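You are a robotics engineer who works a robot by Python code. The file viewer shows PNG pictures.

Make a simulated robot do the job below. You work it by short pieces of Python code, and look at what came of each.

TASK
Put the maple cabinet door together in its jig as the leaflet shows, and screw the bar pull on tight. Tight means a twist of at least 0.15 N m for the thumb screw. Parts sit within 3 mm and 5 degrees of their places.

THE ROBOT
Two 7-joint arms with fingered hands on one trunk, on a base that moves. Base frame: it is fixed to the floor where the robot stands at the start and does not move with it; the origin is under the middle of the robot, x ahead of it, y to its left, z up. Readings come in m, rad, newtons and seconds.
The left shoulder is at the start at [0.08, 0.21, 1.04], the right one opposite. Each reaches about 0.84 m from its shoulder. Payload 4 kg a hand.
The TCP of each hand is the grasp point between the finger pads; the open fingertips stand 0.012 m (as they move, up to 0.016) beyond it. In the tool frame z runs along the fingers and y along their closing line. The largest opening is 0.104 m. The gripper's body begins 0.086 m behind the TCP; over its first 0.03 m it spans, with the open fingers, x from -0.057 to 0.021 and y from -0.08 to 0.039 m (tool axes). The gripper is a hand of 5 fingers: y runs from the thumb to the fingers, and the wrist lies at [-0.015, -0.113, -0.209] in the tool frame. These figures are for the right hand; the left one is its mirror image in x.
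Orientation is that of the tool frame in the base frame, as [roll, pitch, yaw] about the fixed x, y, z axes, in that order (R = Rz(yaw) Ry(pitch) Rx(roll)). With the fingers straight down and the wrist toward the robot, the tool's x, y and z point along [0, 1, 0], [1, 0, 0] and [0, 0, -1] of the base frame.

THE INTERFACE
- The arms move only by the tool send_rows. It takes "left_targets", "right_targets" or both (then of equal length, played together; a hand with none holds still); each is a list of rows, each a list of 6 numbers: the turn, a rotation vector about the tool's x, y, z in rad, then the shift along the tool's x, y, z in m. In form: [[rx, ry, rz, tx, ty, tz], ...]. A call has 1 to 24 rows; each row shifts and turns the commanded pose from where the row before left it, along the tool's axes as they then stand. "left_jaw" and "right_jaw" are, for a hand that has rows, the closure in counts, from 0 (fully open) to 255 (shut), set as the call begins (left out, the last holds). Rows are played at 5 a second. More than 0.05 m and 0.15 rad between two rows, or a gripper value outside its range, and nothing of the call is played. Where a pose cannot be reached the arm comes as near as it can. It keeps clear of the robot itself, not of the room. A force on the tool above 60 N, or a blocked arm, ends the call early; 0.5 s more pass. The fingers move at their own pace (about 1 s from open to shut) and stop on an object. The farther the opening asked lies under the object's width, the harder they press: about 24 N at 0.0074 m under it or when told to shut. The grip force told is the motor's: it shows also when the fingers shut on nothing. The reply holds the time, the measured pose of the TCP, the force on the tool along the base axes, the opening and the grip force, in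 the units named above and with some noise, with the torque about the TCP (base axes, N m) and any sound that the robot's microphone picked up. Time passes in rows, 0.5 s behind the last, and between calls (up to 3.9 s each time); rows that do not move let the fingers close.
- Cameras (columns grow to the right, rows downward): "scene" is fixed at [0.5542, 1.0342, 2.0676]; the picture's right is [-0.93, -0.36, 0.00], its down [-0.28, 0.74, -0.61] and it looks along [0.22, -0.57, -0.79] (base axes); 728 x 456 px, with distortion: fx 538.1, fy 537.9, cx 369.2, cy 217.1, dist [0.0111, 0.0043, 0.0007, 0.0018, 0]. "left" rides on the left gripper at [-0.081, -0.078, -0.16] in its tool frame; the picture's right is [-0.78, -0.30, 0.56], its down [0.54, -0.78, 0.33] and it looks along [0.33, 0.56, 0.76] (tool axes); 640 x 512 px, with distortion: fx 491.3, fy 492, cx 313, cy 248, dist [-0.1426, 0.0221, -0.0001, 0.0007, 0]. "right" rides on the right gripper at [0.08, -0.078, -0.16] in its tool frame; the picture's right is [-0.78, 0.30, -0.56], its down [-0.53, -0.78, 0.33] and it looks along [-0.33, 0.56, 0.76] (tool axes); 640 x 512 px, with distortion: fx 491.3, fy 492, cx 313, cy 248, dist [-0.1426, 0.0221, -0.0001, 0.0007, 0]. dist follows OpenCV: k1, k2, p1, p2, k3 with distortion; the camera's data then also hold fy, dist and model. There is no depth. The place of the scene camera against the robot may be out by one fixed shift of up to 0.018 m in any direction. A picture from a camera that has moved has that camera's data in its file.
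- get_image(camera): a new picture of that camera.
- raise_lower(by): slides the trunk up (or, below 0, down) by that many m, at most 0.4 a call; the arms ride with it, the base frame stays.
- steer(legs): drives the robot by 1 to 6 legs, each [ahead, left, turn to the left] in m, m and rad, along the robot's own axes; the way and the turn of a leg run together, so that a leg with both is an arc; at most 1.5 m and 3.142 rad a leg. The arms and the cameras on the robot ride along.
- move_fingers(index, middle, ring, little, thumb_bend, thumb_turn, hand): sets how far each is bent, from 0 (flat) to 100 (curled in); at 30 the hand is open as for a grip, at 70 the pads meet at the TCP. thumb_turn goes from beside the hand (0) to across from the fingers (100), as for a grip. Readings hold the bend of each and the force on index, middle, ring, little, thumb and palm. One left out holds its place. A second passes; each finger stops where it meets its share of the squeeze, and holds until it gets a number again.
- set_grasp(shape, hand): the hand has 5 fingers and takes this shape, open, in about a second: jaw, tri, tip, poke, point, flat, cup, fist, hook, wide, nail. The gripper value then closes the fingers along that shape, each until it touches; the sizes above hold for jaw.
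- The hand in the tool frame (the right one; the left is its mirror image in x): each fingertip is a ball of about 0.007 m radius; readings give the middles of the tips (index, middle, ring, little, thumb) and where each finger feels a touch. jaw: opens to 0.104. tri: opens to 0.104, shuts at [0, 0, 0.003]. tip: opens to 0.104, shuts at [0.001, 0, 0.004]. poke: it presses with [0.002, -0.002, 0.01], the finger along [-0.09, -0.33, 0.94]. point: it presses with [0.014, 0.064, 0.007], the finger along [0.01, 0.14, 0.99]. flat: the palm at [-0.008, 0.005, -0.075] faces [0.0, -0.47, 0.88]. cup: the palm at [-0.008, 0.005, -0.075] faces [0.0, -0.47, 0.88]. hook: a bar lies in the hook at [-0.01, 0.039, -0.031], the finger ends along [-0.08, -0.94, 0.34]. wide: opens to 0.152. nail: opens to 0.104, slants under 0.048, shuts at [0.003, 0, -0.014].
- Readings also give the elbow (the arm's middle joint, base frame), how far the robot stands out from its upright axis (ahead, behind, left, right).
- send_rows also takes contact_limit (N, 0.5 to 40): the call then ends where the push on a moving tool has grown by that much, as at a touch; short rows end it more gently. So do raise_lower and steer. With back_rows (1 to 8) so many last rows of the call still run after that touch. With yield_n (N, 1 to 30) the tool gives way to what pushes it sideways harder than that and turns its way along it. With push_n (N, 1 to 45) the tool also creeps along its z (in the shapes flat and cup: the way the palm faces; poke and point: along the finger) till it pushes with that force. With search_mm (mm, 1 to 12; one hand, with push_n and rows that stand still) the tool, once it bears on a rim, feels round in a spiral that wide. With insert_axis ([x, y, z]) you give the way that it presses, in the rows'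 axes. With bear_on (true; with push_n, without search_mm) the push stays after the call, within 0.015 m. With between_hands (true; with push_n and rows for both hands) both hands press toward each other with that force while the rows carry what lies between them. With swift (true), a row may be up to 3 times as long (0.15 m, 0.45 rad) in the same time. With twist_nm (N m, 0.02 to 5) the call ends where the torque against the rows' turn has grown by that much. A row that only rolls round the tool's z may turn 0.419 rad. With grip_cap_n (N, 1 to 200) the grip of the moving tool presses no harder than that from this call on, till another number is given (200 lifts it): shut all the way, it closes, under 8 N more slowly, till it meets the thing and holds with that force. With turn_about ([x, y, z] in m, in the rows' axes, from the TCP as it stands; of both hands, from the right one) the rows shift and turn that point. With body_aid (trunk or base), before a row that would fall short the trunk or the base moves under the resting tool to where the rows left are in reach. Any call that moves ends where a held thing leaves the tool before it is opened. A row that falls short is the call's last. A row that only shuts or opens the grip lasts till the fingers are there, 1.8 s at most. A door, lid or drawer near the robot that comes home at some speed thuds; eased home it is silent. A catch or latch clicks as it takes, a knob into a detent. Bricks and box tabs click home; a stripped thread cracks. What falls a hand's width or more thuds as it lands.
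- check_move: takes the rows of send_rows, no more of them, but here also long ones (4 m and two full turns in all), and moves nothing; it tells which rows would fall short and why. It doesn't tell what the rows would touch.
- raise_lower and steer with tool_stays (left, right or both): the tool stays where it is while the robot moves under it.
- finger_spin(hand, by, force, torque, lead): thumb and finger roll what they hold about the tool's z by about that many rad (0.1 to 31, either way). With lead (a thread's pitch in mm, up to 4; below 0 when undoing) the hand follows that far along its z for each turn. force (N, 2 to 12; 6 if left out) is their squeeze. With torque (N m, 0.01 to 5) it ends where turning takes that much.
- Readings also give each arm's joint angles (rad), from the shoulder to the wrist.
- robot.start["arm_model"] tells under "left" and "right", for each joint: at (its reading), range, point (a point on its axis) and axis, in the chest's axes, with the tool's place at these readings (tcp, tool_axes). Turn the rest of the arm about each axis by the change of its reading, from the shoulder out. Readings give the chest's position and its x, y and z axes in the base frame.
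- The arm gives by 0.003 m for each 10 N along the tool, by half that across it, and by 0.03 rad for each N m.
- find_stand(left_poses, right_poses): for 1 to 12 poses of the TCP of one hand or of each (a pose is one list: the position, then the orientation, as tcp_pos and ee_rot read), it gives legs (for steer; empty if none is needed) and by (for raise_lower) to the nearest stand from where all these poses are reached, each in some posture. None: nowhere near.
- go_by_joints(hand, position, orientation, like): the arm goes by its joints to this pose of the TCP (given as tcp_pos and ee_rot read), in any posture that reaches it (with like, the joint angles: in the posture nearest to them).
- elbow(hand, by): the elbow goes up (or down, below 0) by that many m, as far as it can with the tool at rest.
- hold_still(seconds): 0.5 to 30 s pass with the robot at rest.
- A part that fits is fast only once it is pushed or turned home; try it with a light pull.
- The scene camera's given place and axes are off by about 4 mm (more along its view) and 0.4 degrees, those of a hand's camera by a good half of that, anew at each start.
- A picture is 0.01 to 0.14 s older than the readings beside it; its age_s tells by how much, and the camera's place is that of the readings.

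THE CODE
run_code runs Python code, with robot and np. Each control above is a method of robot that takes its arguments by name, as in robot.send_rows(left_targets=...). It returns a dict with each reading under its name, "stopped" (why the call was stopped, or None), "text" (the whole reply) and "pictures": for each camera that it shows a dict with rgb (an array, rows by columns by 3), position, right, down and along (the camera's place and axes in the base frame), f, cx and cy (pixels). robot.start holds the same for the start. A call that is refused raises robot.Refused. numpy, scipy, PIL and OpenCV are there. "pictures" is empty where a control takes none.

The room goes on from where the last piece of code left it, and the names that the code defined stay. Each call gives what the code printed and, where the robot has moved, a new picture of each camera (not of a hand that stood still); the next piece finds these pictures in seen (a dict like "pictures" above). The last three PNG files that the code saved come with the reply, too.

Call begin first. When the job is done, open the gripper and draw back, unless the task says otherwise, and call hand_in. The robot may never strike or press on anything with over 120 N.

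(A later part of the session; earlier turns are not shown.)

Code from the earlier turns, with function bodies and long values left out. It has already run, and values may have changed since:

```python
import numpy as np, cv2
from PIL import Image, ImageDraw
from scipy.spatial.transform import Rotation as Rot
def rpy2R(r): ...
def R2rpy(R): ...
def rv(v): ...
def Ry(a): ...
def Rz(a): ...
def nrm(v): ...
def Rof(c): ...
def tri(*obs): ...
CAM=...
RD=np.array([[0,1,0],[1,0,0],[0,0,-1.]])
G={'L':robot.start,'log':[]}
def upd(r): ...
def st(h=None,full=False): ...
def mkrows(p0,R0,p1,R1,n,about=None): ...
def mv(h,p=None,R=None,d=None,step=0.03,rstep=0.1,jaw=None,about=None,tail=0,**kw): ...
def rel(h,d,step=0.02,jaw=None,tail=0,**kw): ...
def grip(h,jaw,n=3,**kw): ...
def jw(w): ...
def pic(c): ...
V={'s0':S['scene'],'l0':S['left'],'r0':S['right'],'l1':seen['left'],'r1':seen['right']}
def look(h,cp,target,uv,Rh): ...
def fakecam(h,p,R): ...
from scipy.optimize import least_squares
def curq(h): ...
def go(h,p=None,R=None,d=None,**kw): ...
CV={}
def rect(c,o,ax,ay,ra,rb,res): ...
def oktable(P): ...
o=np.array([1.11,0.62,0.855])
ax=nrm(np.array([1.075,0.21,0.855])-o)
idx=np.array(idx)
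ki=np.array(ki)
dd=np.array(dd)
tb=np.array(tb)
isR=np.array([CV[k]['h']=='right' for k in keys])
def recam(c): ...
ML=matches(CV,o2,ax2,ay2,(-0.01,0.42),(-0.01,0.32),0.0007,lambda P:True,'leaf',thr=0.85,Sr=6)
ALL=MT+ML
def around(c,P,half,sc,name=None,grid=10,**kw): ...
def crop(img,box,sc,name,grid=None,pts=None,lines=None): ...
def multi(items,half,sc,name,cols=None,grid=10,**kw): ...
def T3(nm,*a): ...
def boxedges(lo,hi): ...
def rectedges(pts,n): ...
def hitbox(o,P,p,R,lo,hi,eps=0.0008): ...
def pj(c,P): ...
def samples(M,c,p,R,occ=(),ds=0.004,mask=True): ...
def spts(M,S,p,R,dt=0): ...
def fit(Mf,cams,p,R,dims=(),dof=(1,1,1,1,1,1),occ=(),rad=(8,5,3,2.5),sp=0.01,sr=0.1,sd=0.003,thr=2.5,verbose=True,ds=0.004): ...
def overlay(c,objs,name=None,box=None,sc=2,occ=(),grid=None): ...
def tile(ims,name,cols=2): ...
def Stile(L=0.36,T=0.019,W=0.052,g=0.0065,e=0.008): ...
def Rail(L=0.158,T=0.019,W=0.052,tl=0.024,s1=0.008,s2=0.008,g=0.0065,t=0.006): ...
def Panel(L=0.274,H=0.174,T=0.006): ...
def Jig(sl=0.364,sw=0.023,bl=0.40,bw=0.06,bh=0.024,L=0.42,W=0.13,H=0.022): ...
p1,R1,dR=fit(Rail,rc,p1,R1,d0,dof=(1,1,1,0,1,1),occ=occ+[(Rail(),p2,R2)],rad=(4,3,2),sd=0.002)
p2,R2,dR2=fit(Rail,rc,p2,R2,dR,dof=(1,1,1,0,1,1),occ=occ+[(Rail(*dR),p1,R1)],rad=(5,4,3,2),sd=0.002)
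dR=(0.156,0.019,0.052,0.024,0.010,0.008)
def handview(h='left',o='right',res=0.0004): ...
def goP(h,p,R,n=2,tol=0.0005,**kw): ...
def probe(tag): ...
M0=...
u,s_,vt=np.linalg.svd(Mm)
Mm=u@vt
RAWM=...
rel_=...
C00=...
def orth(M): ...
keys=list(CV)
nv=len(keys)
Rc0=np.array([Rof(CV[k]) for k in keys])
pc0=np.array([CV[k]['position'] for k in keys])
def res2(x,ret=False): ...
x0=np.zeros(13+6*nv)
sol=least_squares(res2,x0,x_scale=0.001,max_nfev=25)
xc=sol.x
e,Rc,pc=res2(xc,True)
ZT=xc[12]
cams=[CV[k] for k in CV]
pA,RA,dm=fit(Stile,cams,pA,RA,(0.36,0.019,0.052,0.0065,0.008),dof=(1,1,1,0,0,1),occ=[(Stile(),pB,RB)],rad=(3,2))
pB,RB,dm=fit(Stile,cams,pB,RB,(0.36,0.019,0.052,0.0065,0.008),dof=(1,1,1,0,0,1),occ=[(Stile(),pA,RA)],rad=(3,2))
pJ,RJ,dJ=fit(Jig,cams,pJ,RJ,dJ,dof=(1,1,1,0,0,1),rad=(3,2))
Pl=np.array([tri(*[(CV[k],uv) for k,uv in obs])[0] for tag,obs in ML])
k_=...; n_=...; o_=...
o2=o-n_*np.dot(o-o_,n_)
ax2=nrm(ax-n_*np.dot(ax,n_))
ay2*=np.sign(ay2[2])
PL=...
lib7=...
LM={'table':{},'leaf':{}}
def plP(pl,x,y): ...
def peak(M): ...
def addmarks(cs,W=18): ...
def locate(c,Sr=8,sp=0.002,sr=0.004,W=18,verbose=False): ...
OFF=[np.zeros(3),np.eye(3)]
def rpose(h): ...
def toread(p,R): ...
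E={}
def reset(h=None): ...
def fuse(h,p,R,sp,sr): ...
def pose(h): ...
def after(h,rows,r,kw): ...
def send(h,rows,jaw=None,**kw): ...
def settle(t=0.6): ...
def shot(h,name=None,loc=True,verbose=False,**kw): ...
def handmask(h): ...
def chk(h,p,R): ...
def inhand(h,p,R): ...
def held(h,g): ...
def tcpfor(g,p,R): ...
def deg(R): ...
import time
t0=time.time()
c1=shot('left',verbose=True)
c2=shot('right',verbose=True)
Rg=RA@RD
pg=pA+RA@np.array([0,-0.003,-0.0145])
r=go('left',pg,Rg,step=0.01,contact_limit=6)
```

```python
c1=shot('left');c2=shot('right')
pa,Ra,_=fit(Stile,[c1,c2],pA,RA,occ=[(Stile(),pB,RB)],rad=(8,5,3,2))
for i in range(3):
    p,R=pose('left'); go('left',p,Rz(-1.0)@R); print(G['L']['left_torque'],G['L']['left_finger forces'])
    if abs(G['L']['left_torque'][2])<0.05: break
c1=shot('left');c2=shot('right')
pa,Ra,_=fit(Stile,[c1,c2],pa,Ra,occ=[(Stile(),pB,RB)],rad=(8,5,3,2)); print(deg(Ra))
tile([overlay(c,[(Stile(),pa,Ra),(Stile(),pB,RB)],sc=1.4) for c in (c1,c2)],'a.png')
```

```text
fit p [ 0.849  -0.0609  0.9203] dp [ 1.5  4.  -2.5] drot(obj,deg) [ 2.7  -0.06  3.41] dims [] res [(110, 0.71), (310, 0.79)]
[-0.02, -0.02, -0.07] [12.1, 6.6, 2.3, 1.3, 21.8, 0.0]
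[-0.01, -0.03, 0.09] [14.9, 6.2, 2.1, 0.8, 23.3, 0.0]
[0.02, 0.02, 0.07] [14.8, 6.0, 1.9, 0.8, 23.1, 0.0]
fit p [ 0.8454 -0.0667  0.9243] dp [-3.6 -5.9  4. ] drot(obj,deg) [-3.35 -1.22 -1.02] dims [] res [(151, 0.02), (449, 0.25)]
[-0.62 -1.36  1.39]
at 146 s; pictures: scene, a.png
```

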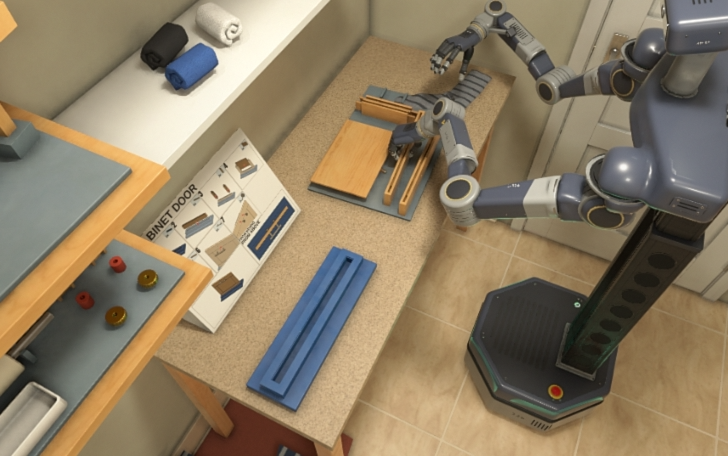

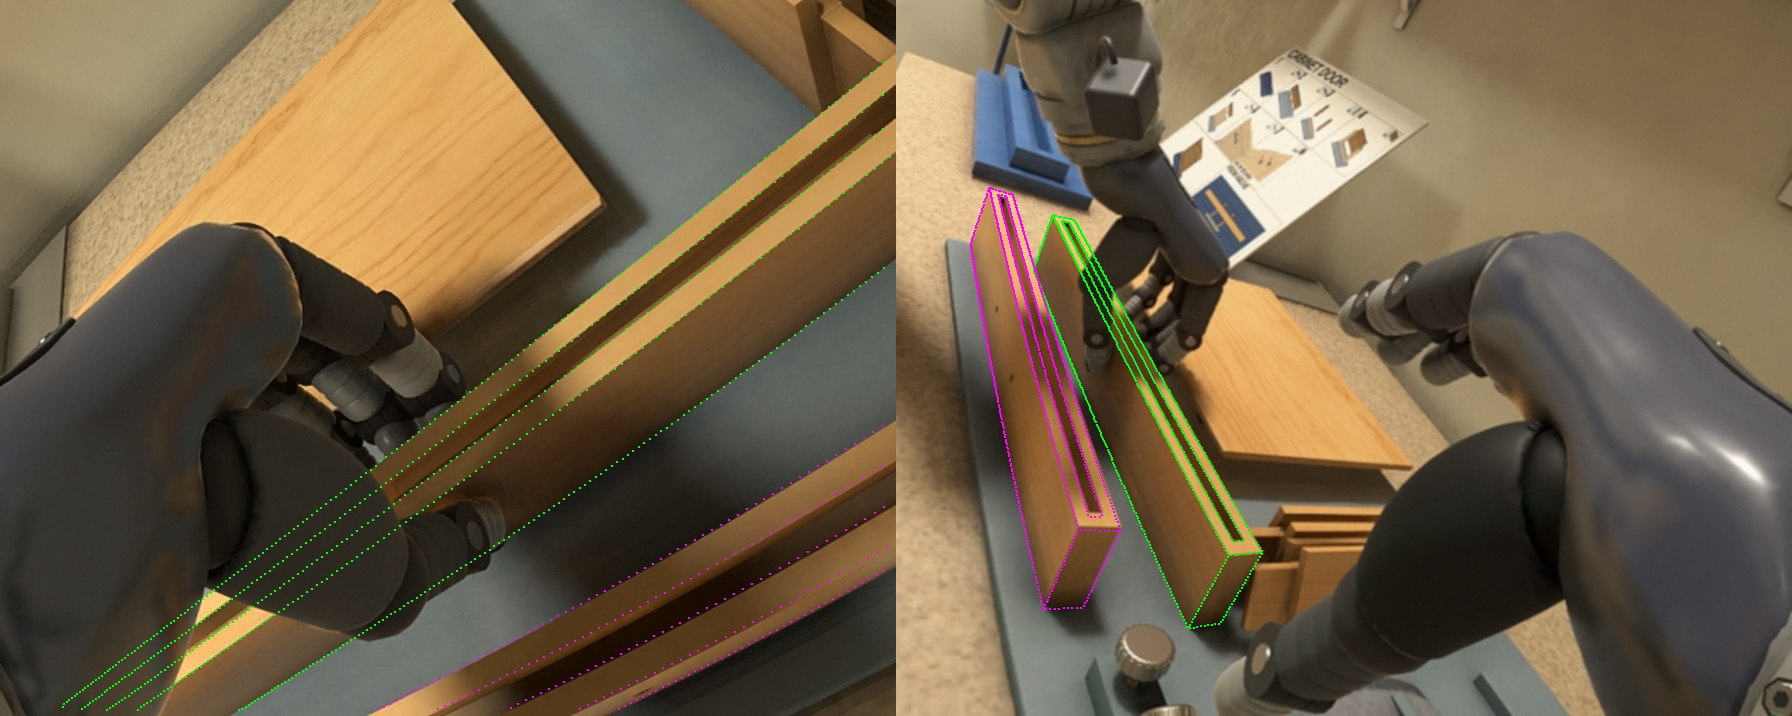

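```python
p,R=pose('left'); go('left',p+[-0.001,0,0.001],Rz(-2.5)@R)
rel('left',[0,0,0.02],step=0.005); settle(); st('left')
rel('left',[0,0,0.07],step=0.015); settle(); st('left')
c1=shot('left');c2=shot('right')
gA=(np.array([0.001,-0.0015,-0.016]),(Rz(-3.95)@RD).T@Ra)
pa,Ra=held('left',gA)
pa,Ra,_=fit(Stile,[c1,c2],pa,Ra,rad=(12,8,5,3,2)); print(deg(Ra)); gA=inhand('left',pa,Ra); print(gA)
tile([overlay(c,[(Stile(),pa,Ra),(Stile(),pB,RB),(Rail(*dR),p1,R1),(Rail(*dR),p2,R2)],sc=1.4) for c in (c1,c2)],'a.png')
```

```text
left p [ 0.8467 -0.0673  0.9284] z [ 0.004 -0.    -1.   ] y [ 0.994 -0.111  0.004] F [-0.1, -1.0, -1.7] T [0.0, 0.0, 0.0] open 0.0123 g 23.9 ff [12.6, 6.7, 2.3, 0.0, 21.7, 0.1]
left p [ 0.8465 -0.0674  0.9982] z [ 0.006 -0.001 -1.   ] y [ 0.994 -0.111  0.006] F [-0.4, -0.6, -2.4] T [0.01, 0.0, 0.01] open 0.0118 g 24.7 ff [13.4, 6.1, 0.8, 0.1, 20.2, 0.0]
fit p [ 0.8426 -0.0645  1.0099] dp [-2.4  2.1 -4.1] drot(obj,deg) [-0.43  1.9   4.59] dims [] res [(171, 0.3), (332, 0.7)]
[-1.16  0.24  3.51]
(array([ 0.0028, -0.0042, -0.0119]), array([[ 0.1721,  0.9849,  0.0208],
       [ 0.985 , -0.1723,  0.0074],
       [ 0.0109,  0.0192, -0.9998]]))
at 151 s; pictures: scene, left, a.png
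```

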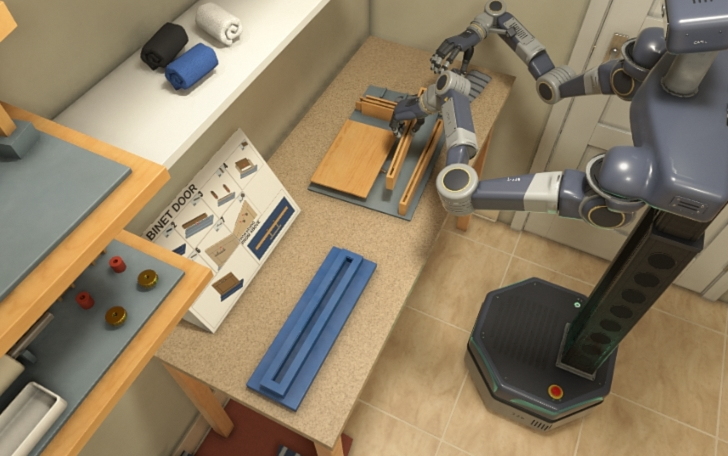

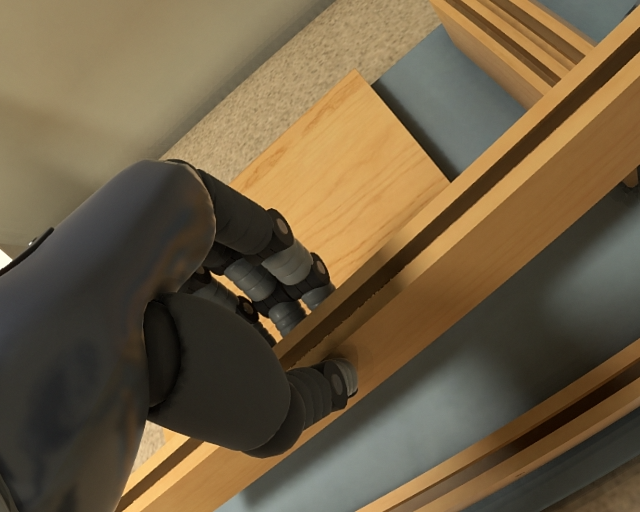

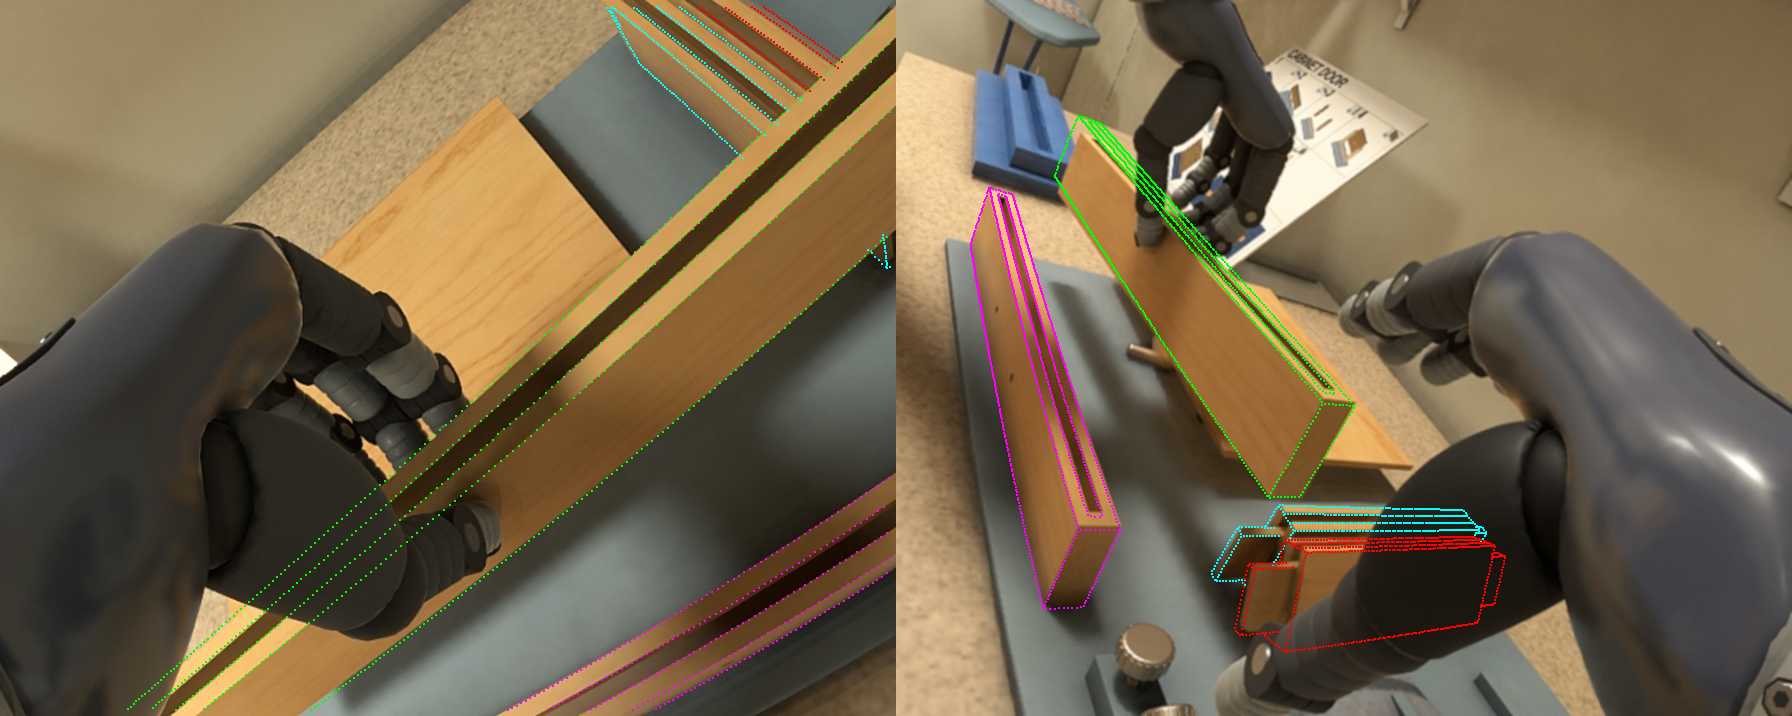

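```python
lib8=r'''
def gradim(c):
    if 'G' not in c:
        im=cv2.GaussianBlur(c['rgb'].astype(np.float32),(0,0),1.0); c['G']=(cv2.Sobel(im,cv2.CV_32F,1,0)/8,cv2.Sobel(im,cv2.CV_32F,0,1)/8)
    return c['G']
def score(M,cams,p,R,occ=()):
    s=[]
    for c in cams:
        S=samples(M,c,p,R,occ)
        if not S: continue
        uv=pj(c,spts(M,S,p,R));tg=pj(c,spts(M,S,p,R,0.001))-uv;tg/=np.linalg.norm(tg,axis=1)[:,None]+1e-9
        gx,gy=gradim(c);i=np.round(uv).astype(int);g=np.linalg.norm(gx[i[:,1],i[:,0]]*-tg[:,1:2]+gy[i[:,1],i[:,0]]*tg[:,0:1],axis=1)
        s.append(np.minimum(g,8).mean()/8)
    return float(np.mean(s)) if s else 0
def fitm(Mf,cams,p,R,n=6,jp=0.002,jr=2.0,occ=(),dof=(1,1,1,1,1,1),rad=(12,7,4,2),**kw):
    rng=np.random.default_rng(1);best=None;sc=[]
    for i in range(n+1):
        z=np.zeros(6) if i==0 else rng.normal(size=6)*np.r_[[jp]*3,[np.radians(jr)]*3]*np.array(dof)
        b=(p,R) if best is None or i%2 else best[1:]
        pp,RR,_=fit(Mf,cams,b[0]+b[1]@z[:3],b[1]@rv(z[3:]),occ=occ,dof=dof,rad=rad,verbose=False,ds=0.006,**kw);s=score(Mf(),cams,pp,RR,occ);sc.append(round(s,3))
        if best is None or s>best[0]: best=(s,pp,RR)
    pp,RR,_=fit(Mf,cams,best[1],best[2],occ=occ,dof=dof,rad=(2.5,2),verbose=False,**kw)
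    print('fitm p',pp,'dp',((pp-p)*1000).round(1),'dR(base)',deg(RR@R.T),'scores',sc,round(score(Mf(),cams,pp,RR,occ),3))
    return pp,RR
def pnp(obs,p,R,sp=0.02,sr=0.3):
    def f(x): return np.r_[np.concatenate([pj(c,(p+x[:3]+R@rv(x[3:])@np.array(P,float))[None])[0]-np.array(uv) for c,P,uv in obs]),x[:3]/sp,x[3:]/sr]
    s=least_squares(f,np.zeros(6),x_scale=0.01); print('pnp res',s.fun[:-6].round(1)); return p+s.x[:3],R@rv(s.x[3:])
'''
open('lib8.py','w').write(lib8); exec(lib8)
t0=time.time()
pa,Ra=fitm(Stile,[c1,c2],pa,Ra); gA=inhand('left',pa,Ra); print(gA[0],deg(Ra),time.time()-t0)
settle(3); c1=shot('left');c2=shot('right'); st('left')
pa,Ra=fitm(Stile,[c1,c2],pa,Ra,n=2); gA=inhand('left',pa,Ra); print(gA[0],deg(Ra))
tile([overlay(c,[(Stile(),pa,Ra)],sc=1.4) for c in (c1,c2)],'a.png')
```

```text
fitm p [ 0.8453 -0.0647  1.005 ] dp [ 2.7 -0.2 -4.9] dR(base) [-2.23  0.24 -1.21] scores [0.948, 0.826, 0.948, 0.948, 0.948, 0.762, 0.922] 0.948
[ 0.0029 -0.0014 -0.0069] [-3.38  0.57  2.3 ] 3.1681883335113525
left p [ 0.8464 -0.0678  0.9981] z [ 0.006 -0.001 -1.   ] y [ 0.994 -0.112  0.006] F [-0.1, 0.4, -1.7] T [0.02, -0.01, 0.0] open 0.012 g 24.3 ff [14.1, 5.7, 0.5, 0.0, 20.3, 0.0]
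fitm p [ 0.8453 -0.0654  1.005 ] dp [-0.1 -0.7  0. ] dR(base) [-0.27  0.08  1.94] scores [0.944, 0.944, 0.945] 0.946
[ 0.0022 -0.0014 -0.0069] [-3.66  0.59  4.24]
at 154 s; pictures: scene, a.png
```

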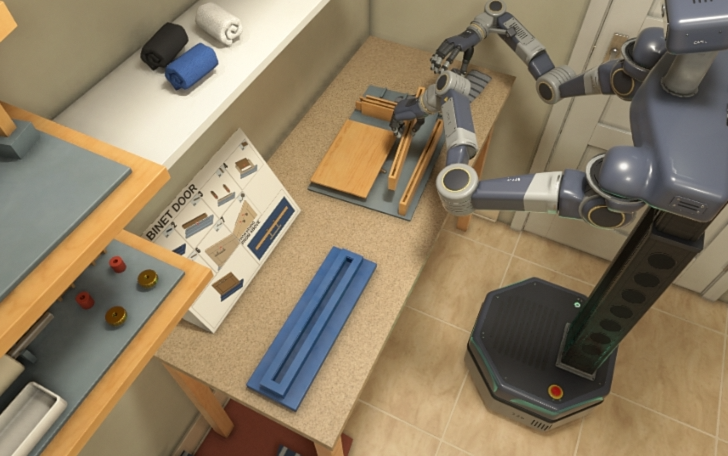

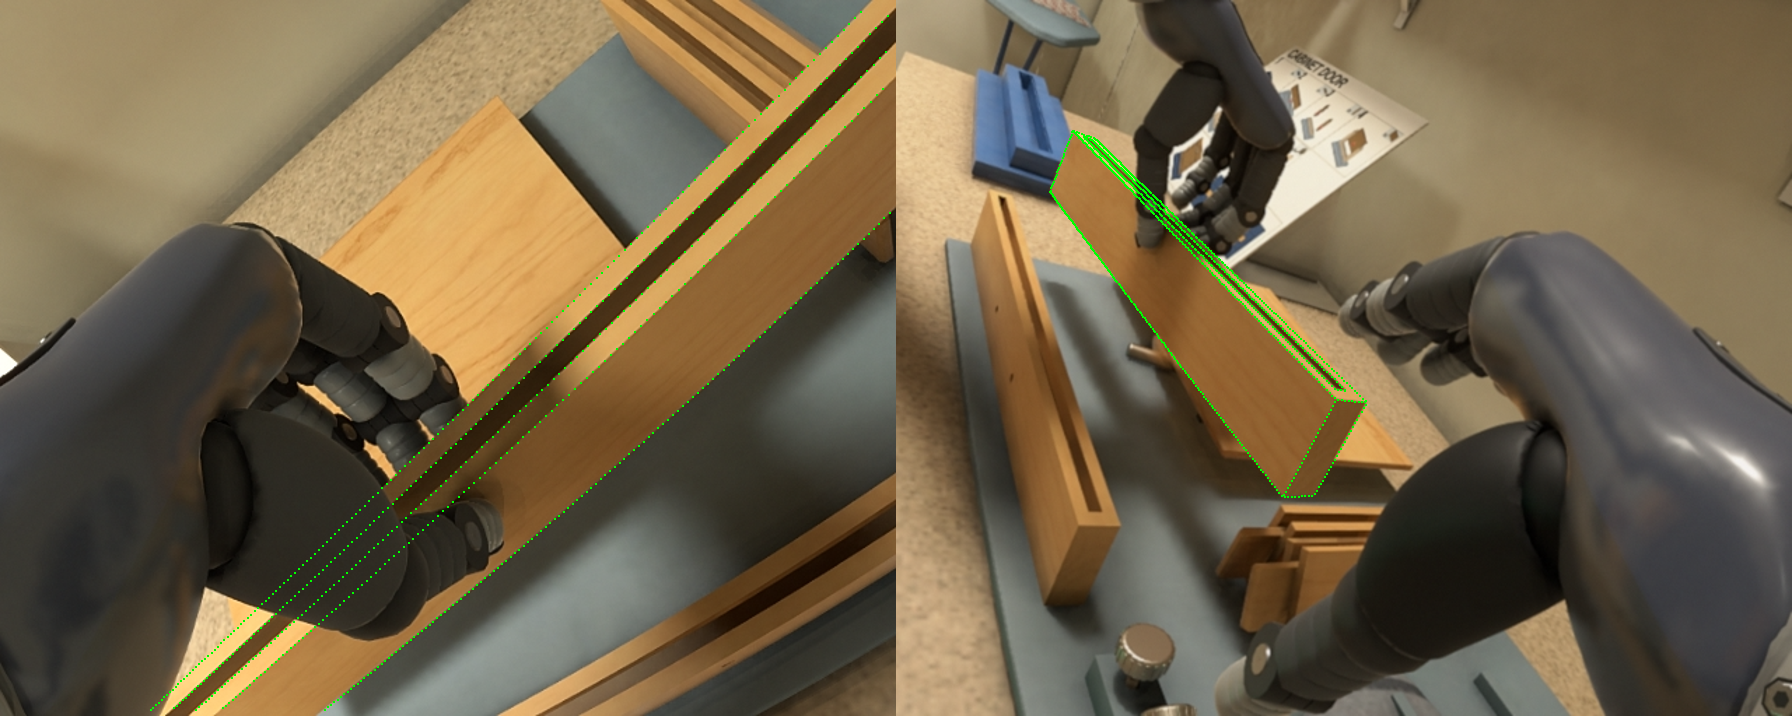

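```python
pt,Rt=tcpfor(gA,pA+[-0.002,0.004,0.02],Rz(-2.5))
go('left',pt,Rt,step=0.015,rstep=0.04)
c1=shot('left');c2=shot('right'); pa,Ra=fitm(Stile,[c1,c2],*held('left',gA),n=3); gA=inhand('left',pa,Ra); print(gA[0],deg(Ra))
pt,Rt=tcpfor(gA,pA+[-0.002,0.004,0.005],Rz(-1.5))
mv('left',pt,Rt,step=0.01,rstep=0.03)
r=rel('left',[0,0,-0.010],step=0.002,contact_limit=4); st('left')
grip('left',jw(0.036),4); settle(); st('left')
rel('left',[0,0,0.045]); settle()
c1=shot('left');c2=shot('right'); pA,RA=fitm(Stile,[c1,c2],pA+[-0.002,0.004,0],Rz(-1.5),n=3,dof=(1,1,0,0,0,1),occ=[(Stile(),pB,RB)]); print(deg(RA))
tile([overlay(c,[(Stile(),pA,RA)],sc=1.4) for c in (c1,c2)],'a.png')
```

```text
fitm p [ 0.8446 -0.0604  0.9423] dp [-0.5 -0.1  1. ] dR(base) [-0.24 -0.18  0.2 ] scores [0.905, 0.76, 0.905, 0.648] 0.905
[ 0.0021 -0.0019 -0.0079] [-0.17 -0.14 -2.35]
  >> stopped in row 5 (left hand): the force on the tool changed by as much as was asked; the commanded pose now lies on the row's line, as far along as the tool got | stopped in row 5 (left hand): the force on the tool changed by as much as was asked; the commanded pose now lies on the row's line, as far along as the tool got
left p [ 0.8496 -0.0622  0.9159] z [ 0.017  0.063 -0.998] y [ 0.977 -0.215  0.004] F [-1.0, 1.1, -0.6] T [0.0, 0.0, -0.02] open 0.0121 g 24.4 ff [14.3, 5.4, 1.4, 0.0, 20.9, 0.0]
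left p [ 0.8496 -0.0637  0.9143] z [ 0.017  0.065 -0.998] y [ 0.977 -0.214  0.003] F [0.3, -0.1, 0.1] T [0.01, 0.02, -0.02] open 0.0362 g 0.0 ff [0.0, 0.0, 0.0, 0.1, 0.0, 0.0]
fitm p [ 0.8482 -0.0595  0.9228] dp [2.6 1.3 0. ] dR(base) [0.   0.   0.59] scores [0.923, 0.923, 0.923, 0.575] 0.923
[ 0.    0.   -0.91]
at 163 s; pictures: scene, left, a.png
```

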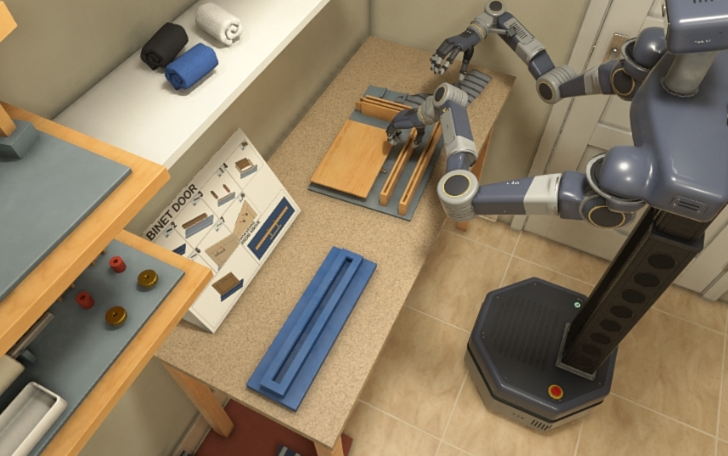

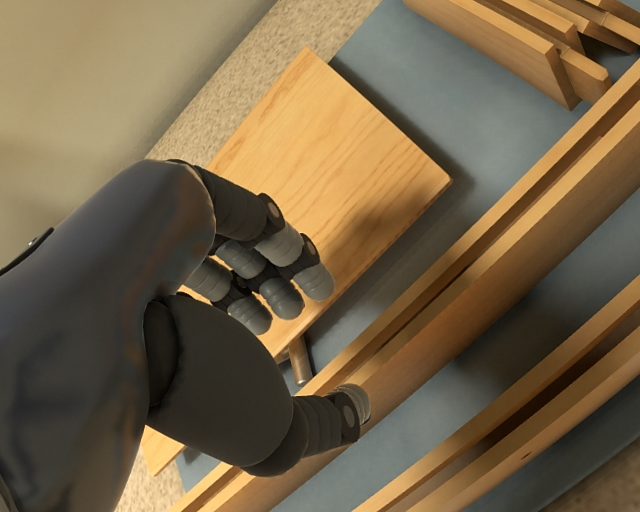

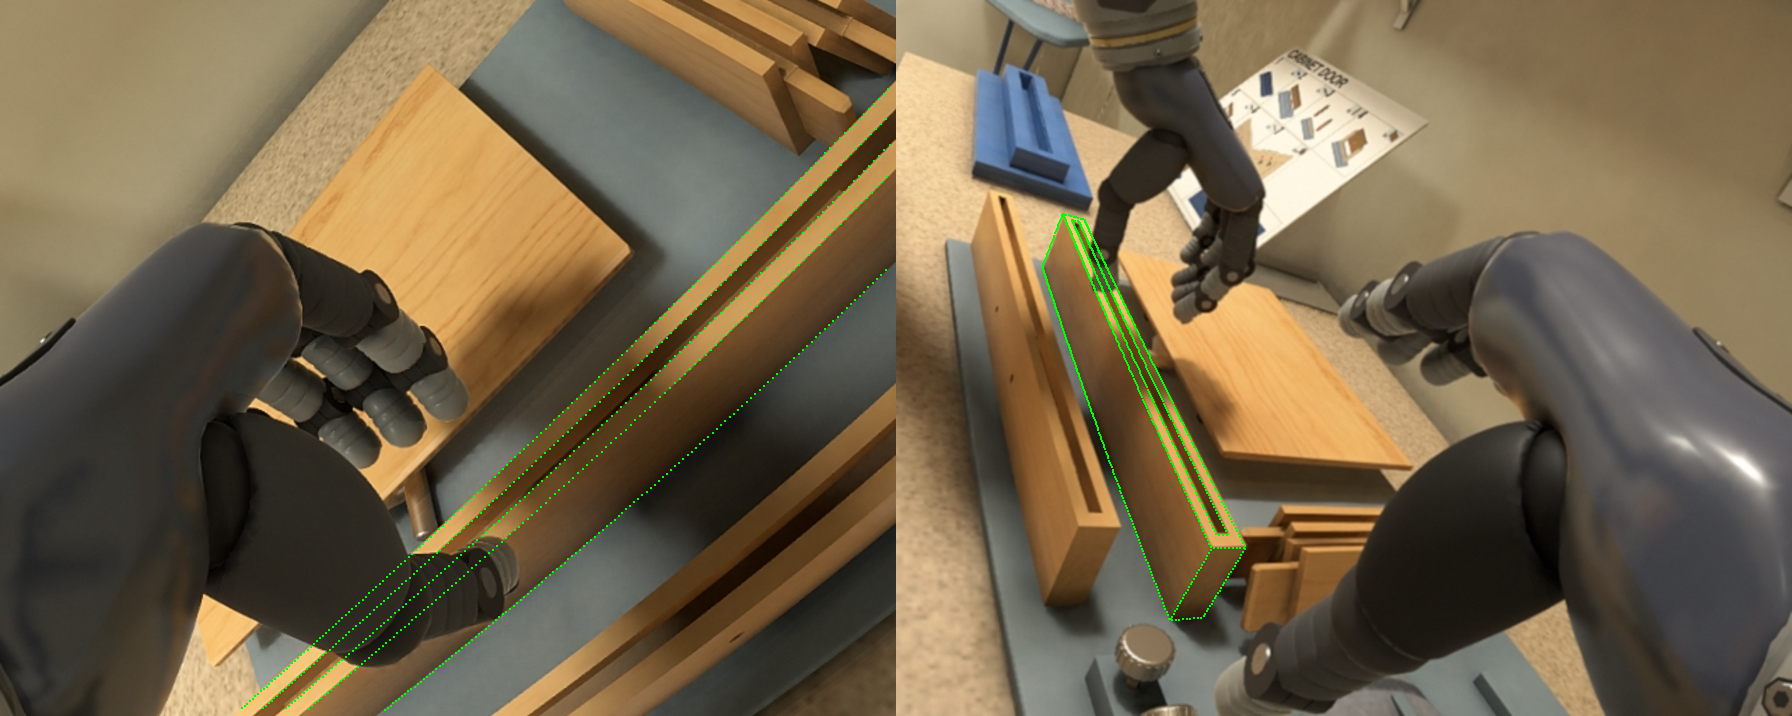

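```python
def shape(h,s): r=upd(robot.set_grasp(shape=s,hand=h)); return r
Rg=RA@RD; pg=pA+RA@np.array([0,0,-0.018])
go('left',pg+[0,0,0.07],Rg); shape('left','tri'); grip('left',jw(0.034),5)
go('left',pg+[0,0,0.035],Rg); shot('left'); go('left',pg+[0,0,0.035],Rg)
r=go('left',pg,Rg,step=0.01,contact_limit=6); st('left')
if not r['stopped']:
    grip('left',255,6); settle(); st('left',True)
    c1=shot('left');c2=shot('right'); pa,Ra=fitm(Stile,[c1,c2],pA,RA,n=3,occ=[(Stile(),pB,RB)]); gA=inhand('left',pa,Ra); print(gA[0],deg(Ra))
```

```text
left p [ 0.8481 -0.0594  0.9045] z [ 0.001 -0.    -1.   ] y [ 1.    -0.016  0.001] F [-0.7, -0.4, -0.2] T [-0.01, 0.03, 0.03] open 0.0343 g 0.1 ff [0.0, 0.0, 0.0, 0.1, 0.1, 0.0]
left p [ 0.8481 -0.0594  0.9045] z [ 0.001 -0.    -1.   ] y [ 1.    -0.016  0.001] F [-0.2, -0.4, -0.2] T [0.0, 0.0, 0.03] open 0.01 g 24.2 ff [12.8, 10.6, 0.2, 0.0, 23.2, 0.0]
   q [0.049, 1.164, -1.419, 1.119, 0.536, -1.255, 1.222] elbow [0.6146, 0.2367, 1.1219] bend [66.0, 66.0, 100.0, 100.0, 63.0, 100.0] 
   tips [[-0.0106, 0.0116, 0.0033], [0.0072, 0.0117, 0.0039], [0.0252, -0.0052, -0.0648], [0.0369, -0.0064, -0.0708], [-0.0009, -0.0156, 0.0031]] 
base [0.2478, 0.0223, -0.075] chest [0.2519, 0.0196, 1.2423] t 175.1
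fitm p [ 0.8456 -0.0619  0.9238] dp [-2.6 -2.3  1. ] dR(base) [-0.57  0.33 -1.02] scores [0.903, 0.678, 0.903, 0.903] 0.903
[-0.0025 -0.0023 -0.0195] [-0.58  0.33 -1.92]
at 175 s; pictures: scene, left
```

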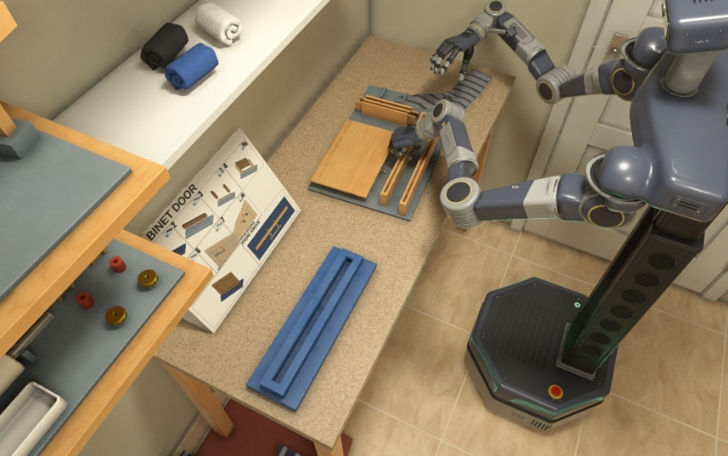

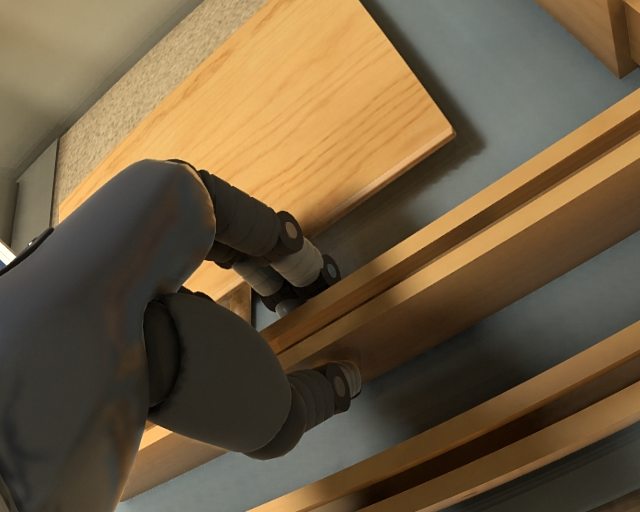

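```python
rel('left',[0,0,0.02],step=0.005); rel('left',[0,0,0.06],step=0.015); settle()
for i in range(3):
    c1=shot('left');c2=shot('right'); pa,Ra=fitm(Stile,[c1,c2],*held('left',gA),n=3); gA=inhand('left',pa,Ra); print(gA[0],deg(Ra)); st('left'); 
    if i<2: settle(2)
tile([overlay(c,[(Stile(),pa,Ra)],sc=1.4) for c in (c1,c2)],'a.png')
```

```text
fitm p [ 0.8456 -0.0622  1.0039] dp [-0.1 -0.1 -0. ] dR(base) [ 0.61  0.24 -0.9 ] scores [0.926, 0.798, 0.926, 0.926] 0.926
[-0.0026 -0.0024 -0.0195] [ 0.02  0.54 -2.88]
left p [ 0.8481 -0.0597  0.9845] z [ 0.002 -0.001 -1.   ] y [ 1.    -0.017  0.002] F [-0.7, 0.1, -3.0] T [0.02, -0.02, -0.01] open 0.0102 g 24.0 ff [12.6, 10.7, 0.0, 0.0, 23.3, 0.0]
fitm p [ 0.8456 -0.0627  1.0037] dp [-0.1 -0.4 -0.3] dR(base) [ 0.1  -0.13  1.74] scores [0.934, 0.933, 0.933, 0.604] 0.934
[-0.0031 -0.0024 -0.0192] [ 0.11  0.41 -1.14]
left p [ 0.848  -0.0597  0.9845] z [ 0.002 -0.001 -1.   ] y [ 1.    -0.017  0.002] F [0.0, -0.2, -1.7] T [-0.02, -0.01, 0.02] open 0.0102 g 24.1 ff [13.2, 10.1, 0.0, 0.1, 23.3, 0.0]
fitm p [ 0.8455 -0.0627  1.0037] dp [ 0. -0. -0.] dR(base) [0.01 0.   0.01] scores [0.931, 0.802, 0.932, 0.932] 0.932
[-0.0031 -0.0024 -0.0192] [ 0.11  0.41 -1.13]
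left p [ 0.848  -0.0597  0.9845] z [ 0.002 -0.001 -1.   ] y [ 1.    -0.017  0.002] F [-0.8, -0.9, -2.1] T [-0.01, 0.01, 0.0] open 0.0102 g 23.8 ff [13.2, 10.1, 0.0, 0.0, 23.4, 0.0]
at 182 s; pictures: scene, left, a.png
```

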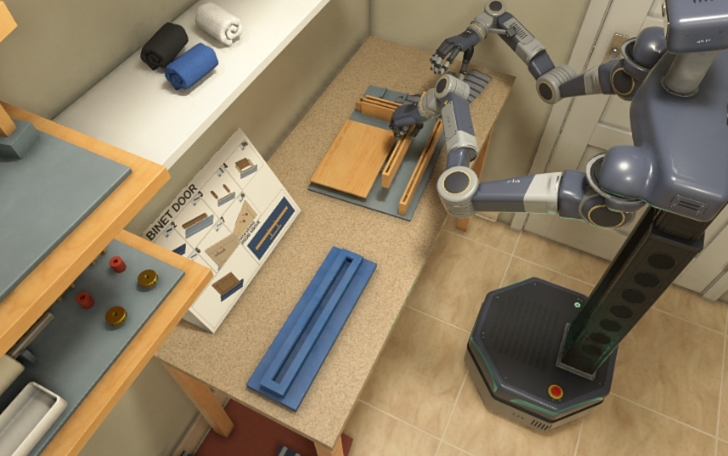

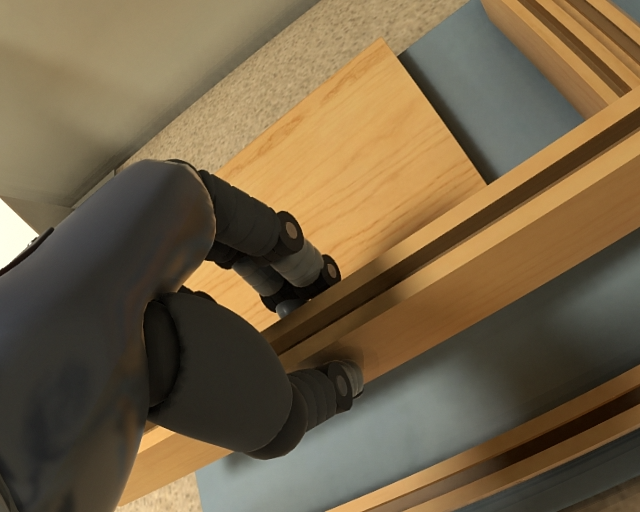

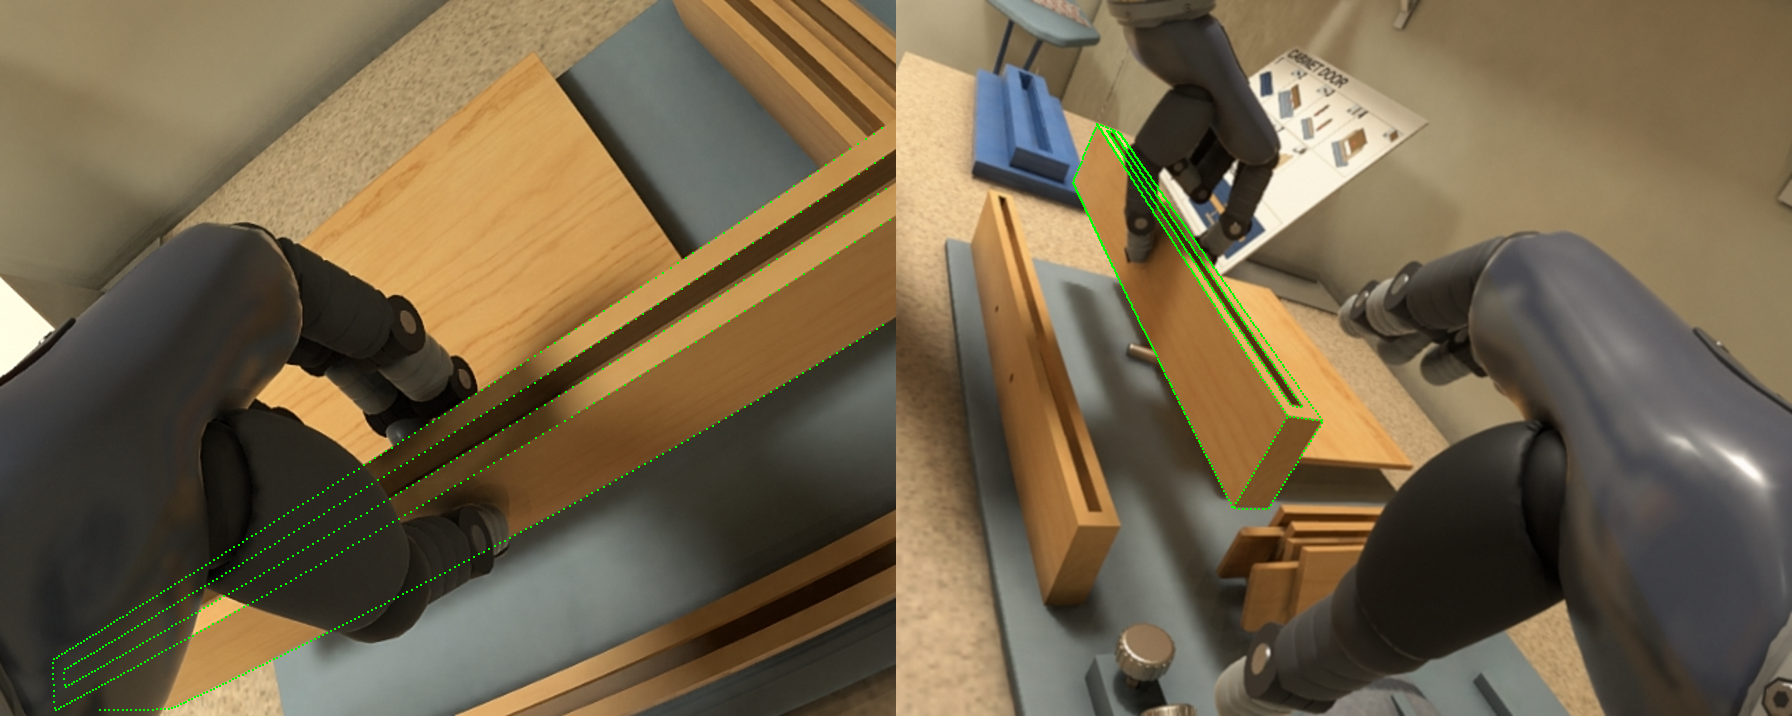

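```python
JIG=(Jig(*dJ),pJ,RJ)
def J(x=0,y=0,z=0): return pJ+RJ@np.array([x,y,z])
pt,Rt=tcpfor(gA,J(z=0.052+0.06),RJ); print(pt,chk('left',pt,Rt))
go('left',pt,Rt,step=0.025)
pt,Rt=tcpfor(gA,J(z=0.052+0.012),RJ); go('left',pt,Rt,step=0.015)
go('right',d=[-0.05,0.1,0.06])
p,R=look('right',[0.72,0.10,1.10],J(0,-0.1,0.02),(170,260),Rz(45)@Ry(-20)@RD); print(p,chk('right',p,R))
go('right',p,R); settle(1)
c1=shot('left',verbose=True);c2=shot('right',verbose=True); pa,Ra=fitm(Stile,[c1,c2],*held('left',gA),n=4); gA=inhand('left',pa,Ra); print(gA[0],(RJ.T@(pa-pJ)*1000).round(1),deg(RJ.T@Ra)); st()
_=fit(lambda:JIG[0],[c1,c2],pJ,RJ,dof=(1,1,1,0,0,1),occ=[(Stile(),pa,Ra)],rad=(3,2))
tile([overlay(c,[(Stile(),pa,Ra),JIG],sc=1.4) for c in (c1,c2)],'a.png')
```

```text
[0.8874 0.5183 0.9982] every row is in reach
[0.8456 0.2193 1.0066] every row is in reach
 locate left n 62 62 dp [0.3 1.  0.1] dr [ 1.8  0.  -0.2] sd [0.24 0.41 0.38]
 locate right n 25 25 dp [ 0.2  1.  -0. ] dr [-1.3 -0.3  1.5] sd [0.9  0.73 1.1 ]
fitm p [0.8863 0.5143 0.9726] dp [ 0.8 -0.   1.3] dR(base) [-0.15  1.55 -0.75] scores [0.935, 0.853, 0.935, 0.78, 0.935] 0.935
[-0.003  -0.0016 -0.0204] [ 1.9 -1.  67.2] [-0.34  1.65 -0.61]
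left p [0.8883 0.5171 0.9522] z [ 0.006 -0.004 -1.   ] y [ 0.996 -0.091  0.007] F [-0.4, -0.4, -1.9] T [0.02, -0.01, -0.01] open 0.0103 g 24.4 ff [11.9, 10.6, 0.0, 0.1, 22.5, 0.1]
right p [0.8448 0.2199 1.0057] z [ 0.113  0.634 -0.765] y [0.449 0.654 0.609] F [-0.4, -0.3, 0.3] T [0.01, 0.0, 0.02] open 0.1037 g 0.1 ff [0.1, 0.0, 0.1, 0.1, 0.1, 0.1]
base [0.2478, 0.0223, -0.075] chest [0.252, 0.0245, 1.2415] t 199.1
fit p [0.8843 0.5156 0.9055] dp [-0.2  0.1  0.1] drot(obj,deg) [0.   0.   0.13] dims [] res [(169, 0.25), (663, 0.26)]
at 199 s; pictures: scene, right, left, a.png
```

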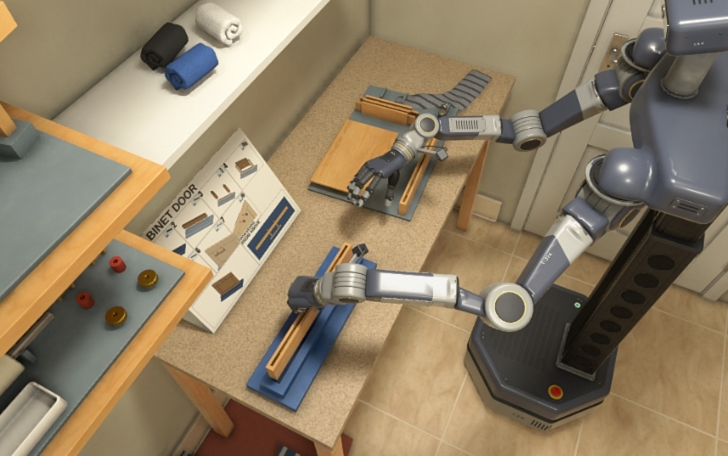

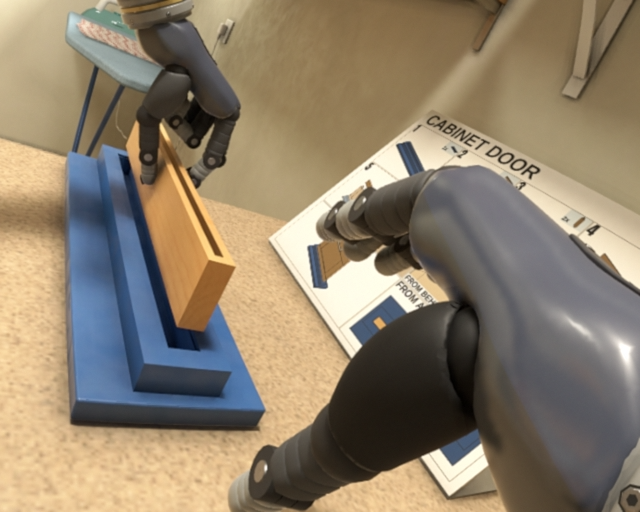

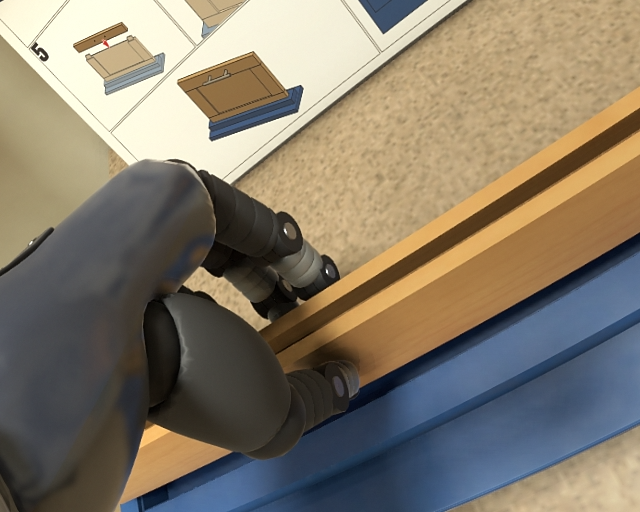

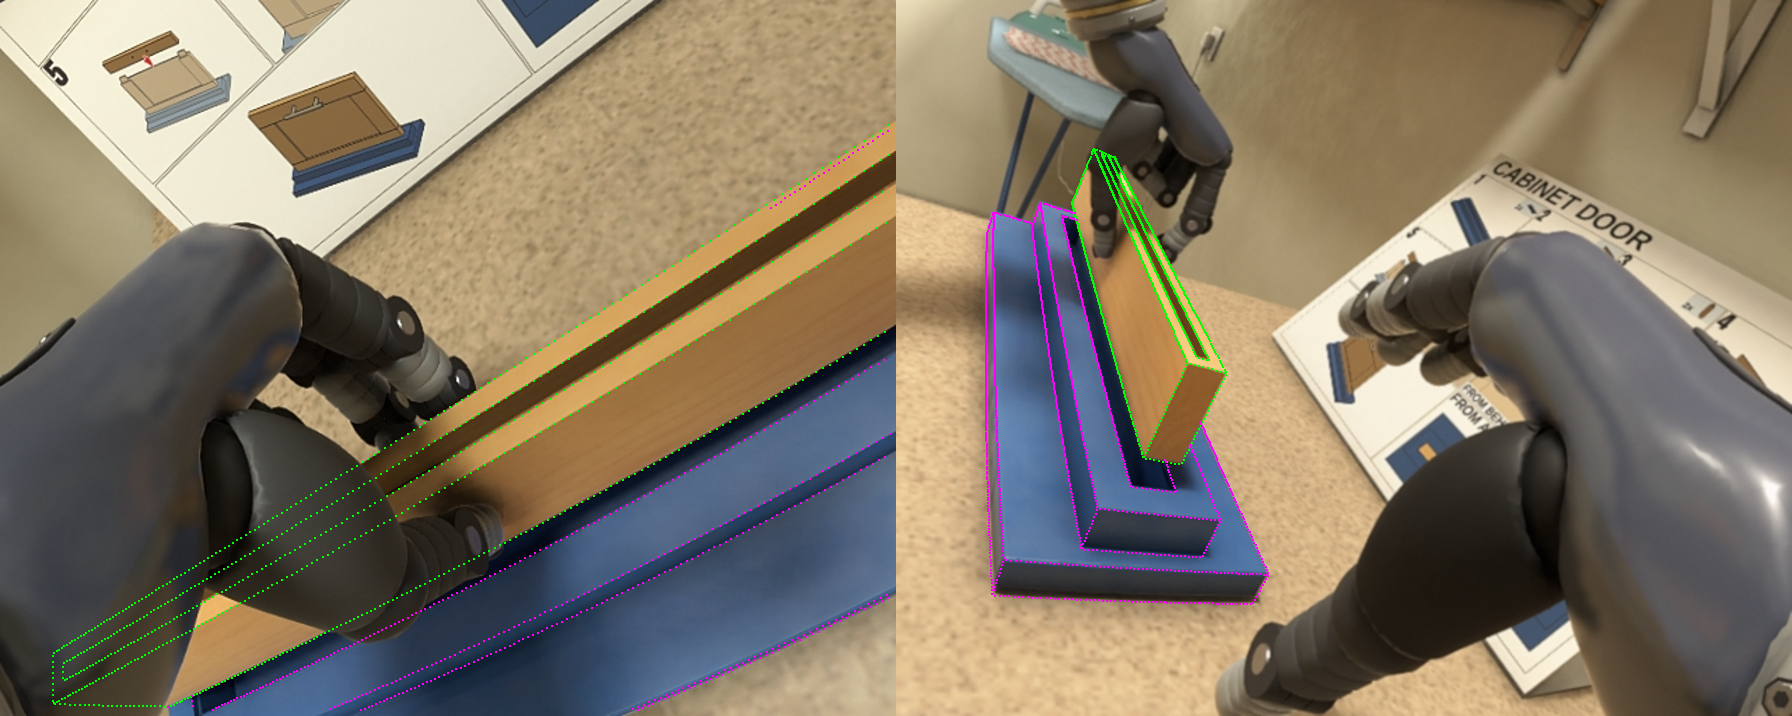

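```python
lib9=r'''
def merge(objs):
    Em=[];Bm=[]
    for M,p,R in objs:
        Em+=[(p+R@a,p+R@b,[R@n for n in ns]) for a,b,ns in M['E']]
    return {'E':Em,'B':[]}
def lockcam(c,objs,occ=(),sp=0.0007,sr=0.0015,rad=(4,2.5,2),verbose=False):
    o=c['position'].copy();M=merge([(m,p-o,R) for m,p,R in objs])
    if not samples(M,c,o,np.eye(3),list(occ)+list(objs)): return c
    try: p,R,_=fit(lambda:M,[c],o,np.eye(3),occ=list(occ)+list(objs),sp=sp,sr=sr,rad=rad,verbose=verbose)
    except ValueError: return c
    Rc=R.T@Rof(c); c.update(position=o+R.T@(o-p),right=Rc[:,0],down=Rc[:,1],along=Rc[:,2]); return c
FIX=[JIG]
def measure(h,Mf,g,cams=('left','right'),n=2,lock=True,name='a.png',occ=(),sc=1.4,**kw):
    cs=[shot(k) for k in cams]; p,R=held(h,g)
    if lock:
        for c in cs: lockcam(c,FIX,occ=[(Mf(),p,R)])
    p,R=fitm(Mf,cs,p,R,n=n,occ=FIX+list(occ),**kw); G['cs']=cs
    if name: tile([overlay(c,[(Mf(),p,R)]+FIX,sc=sc) for c in cs],name)
    return inhand(h,p,R),p,R
def inJ(p,R,P=(0,0,0),R0=np.eye(3)): return (RJ.T@(p+R@np.array(P,float)-pJ)*1000).round(1),deg(RJ.T@R@R0.T)
def FJ(h):
    L=G['L'];return (RJ.T@np.array(L.get(h+'_mean force',L[h+'_ft_force']))).round(1),(RJ.T@np.array(L[h+'_torque'])).round(2)
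'''
open('lib9.py','w').write(lib9); exec(lib9)
go('left',*tcpfor(gA,J(z=0.052+0.003),RJ),step=0.004)
gA,pa,Ra=measure('left',Stile,gA); print(inJ(pa,Ra,(0,0,-0.052)))
go('left',*tcpfor(gA,J(z=0.052+0.002),RJ),step=0.004)
gA,pa,Ra=measure('left',Stile,gA); print(inJ(pa,Ra,(0,0,-0.052)),FJ('left'))
```

```text
fitm p [0.8939 0.5121 0.9489] dp [  9.9  -2.9 -11.3] dR(base) [-0.65  5.38 -0.67] scores [0.599, 0.608, 0.634] 0.632
(array([ 5. , -3.4, -8.3]), array([-1.09,  5.17, -0.72]))
fitm p [0.8934 0.5221 0.9517] dp [ 8.7  6.1 -8.6] dR(base) [ 2.83 10.76  0.36] scores [0.69, 0.581, 0.639] 0.621
(array([-1.7,  9. , -4.7]), array([ 1.76, 11.  ,  0.42])) (array([-0.1,  0.2, -2.2]), array([ 0.02, -0.01, -0.01]))
at 203 s; pictures: scene, left, a.png
```

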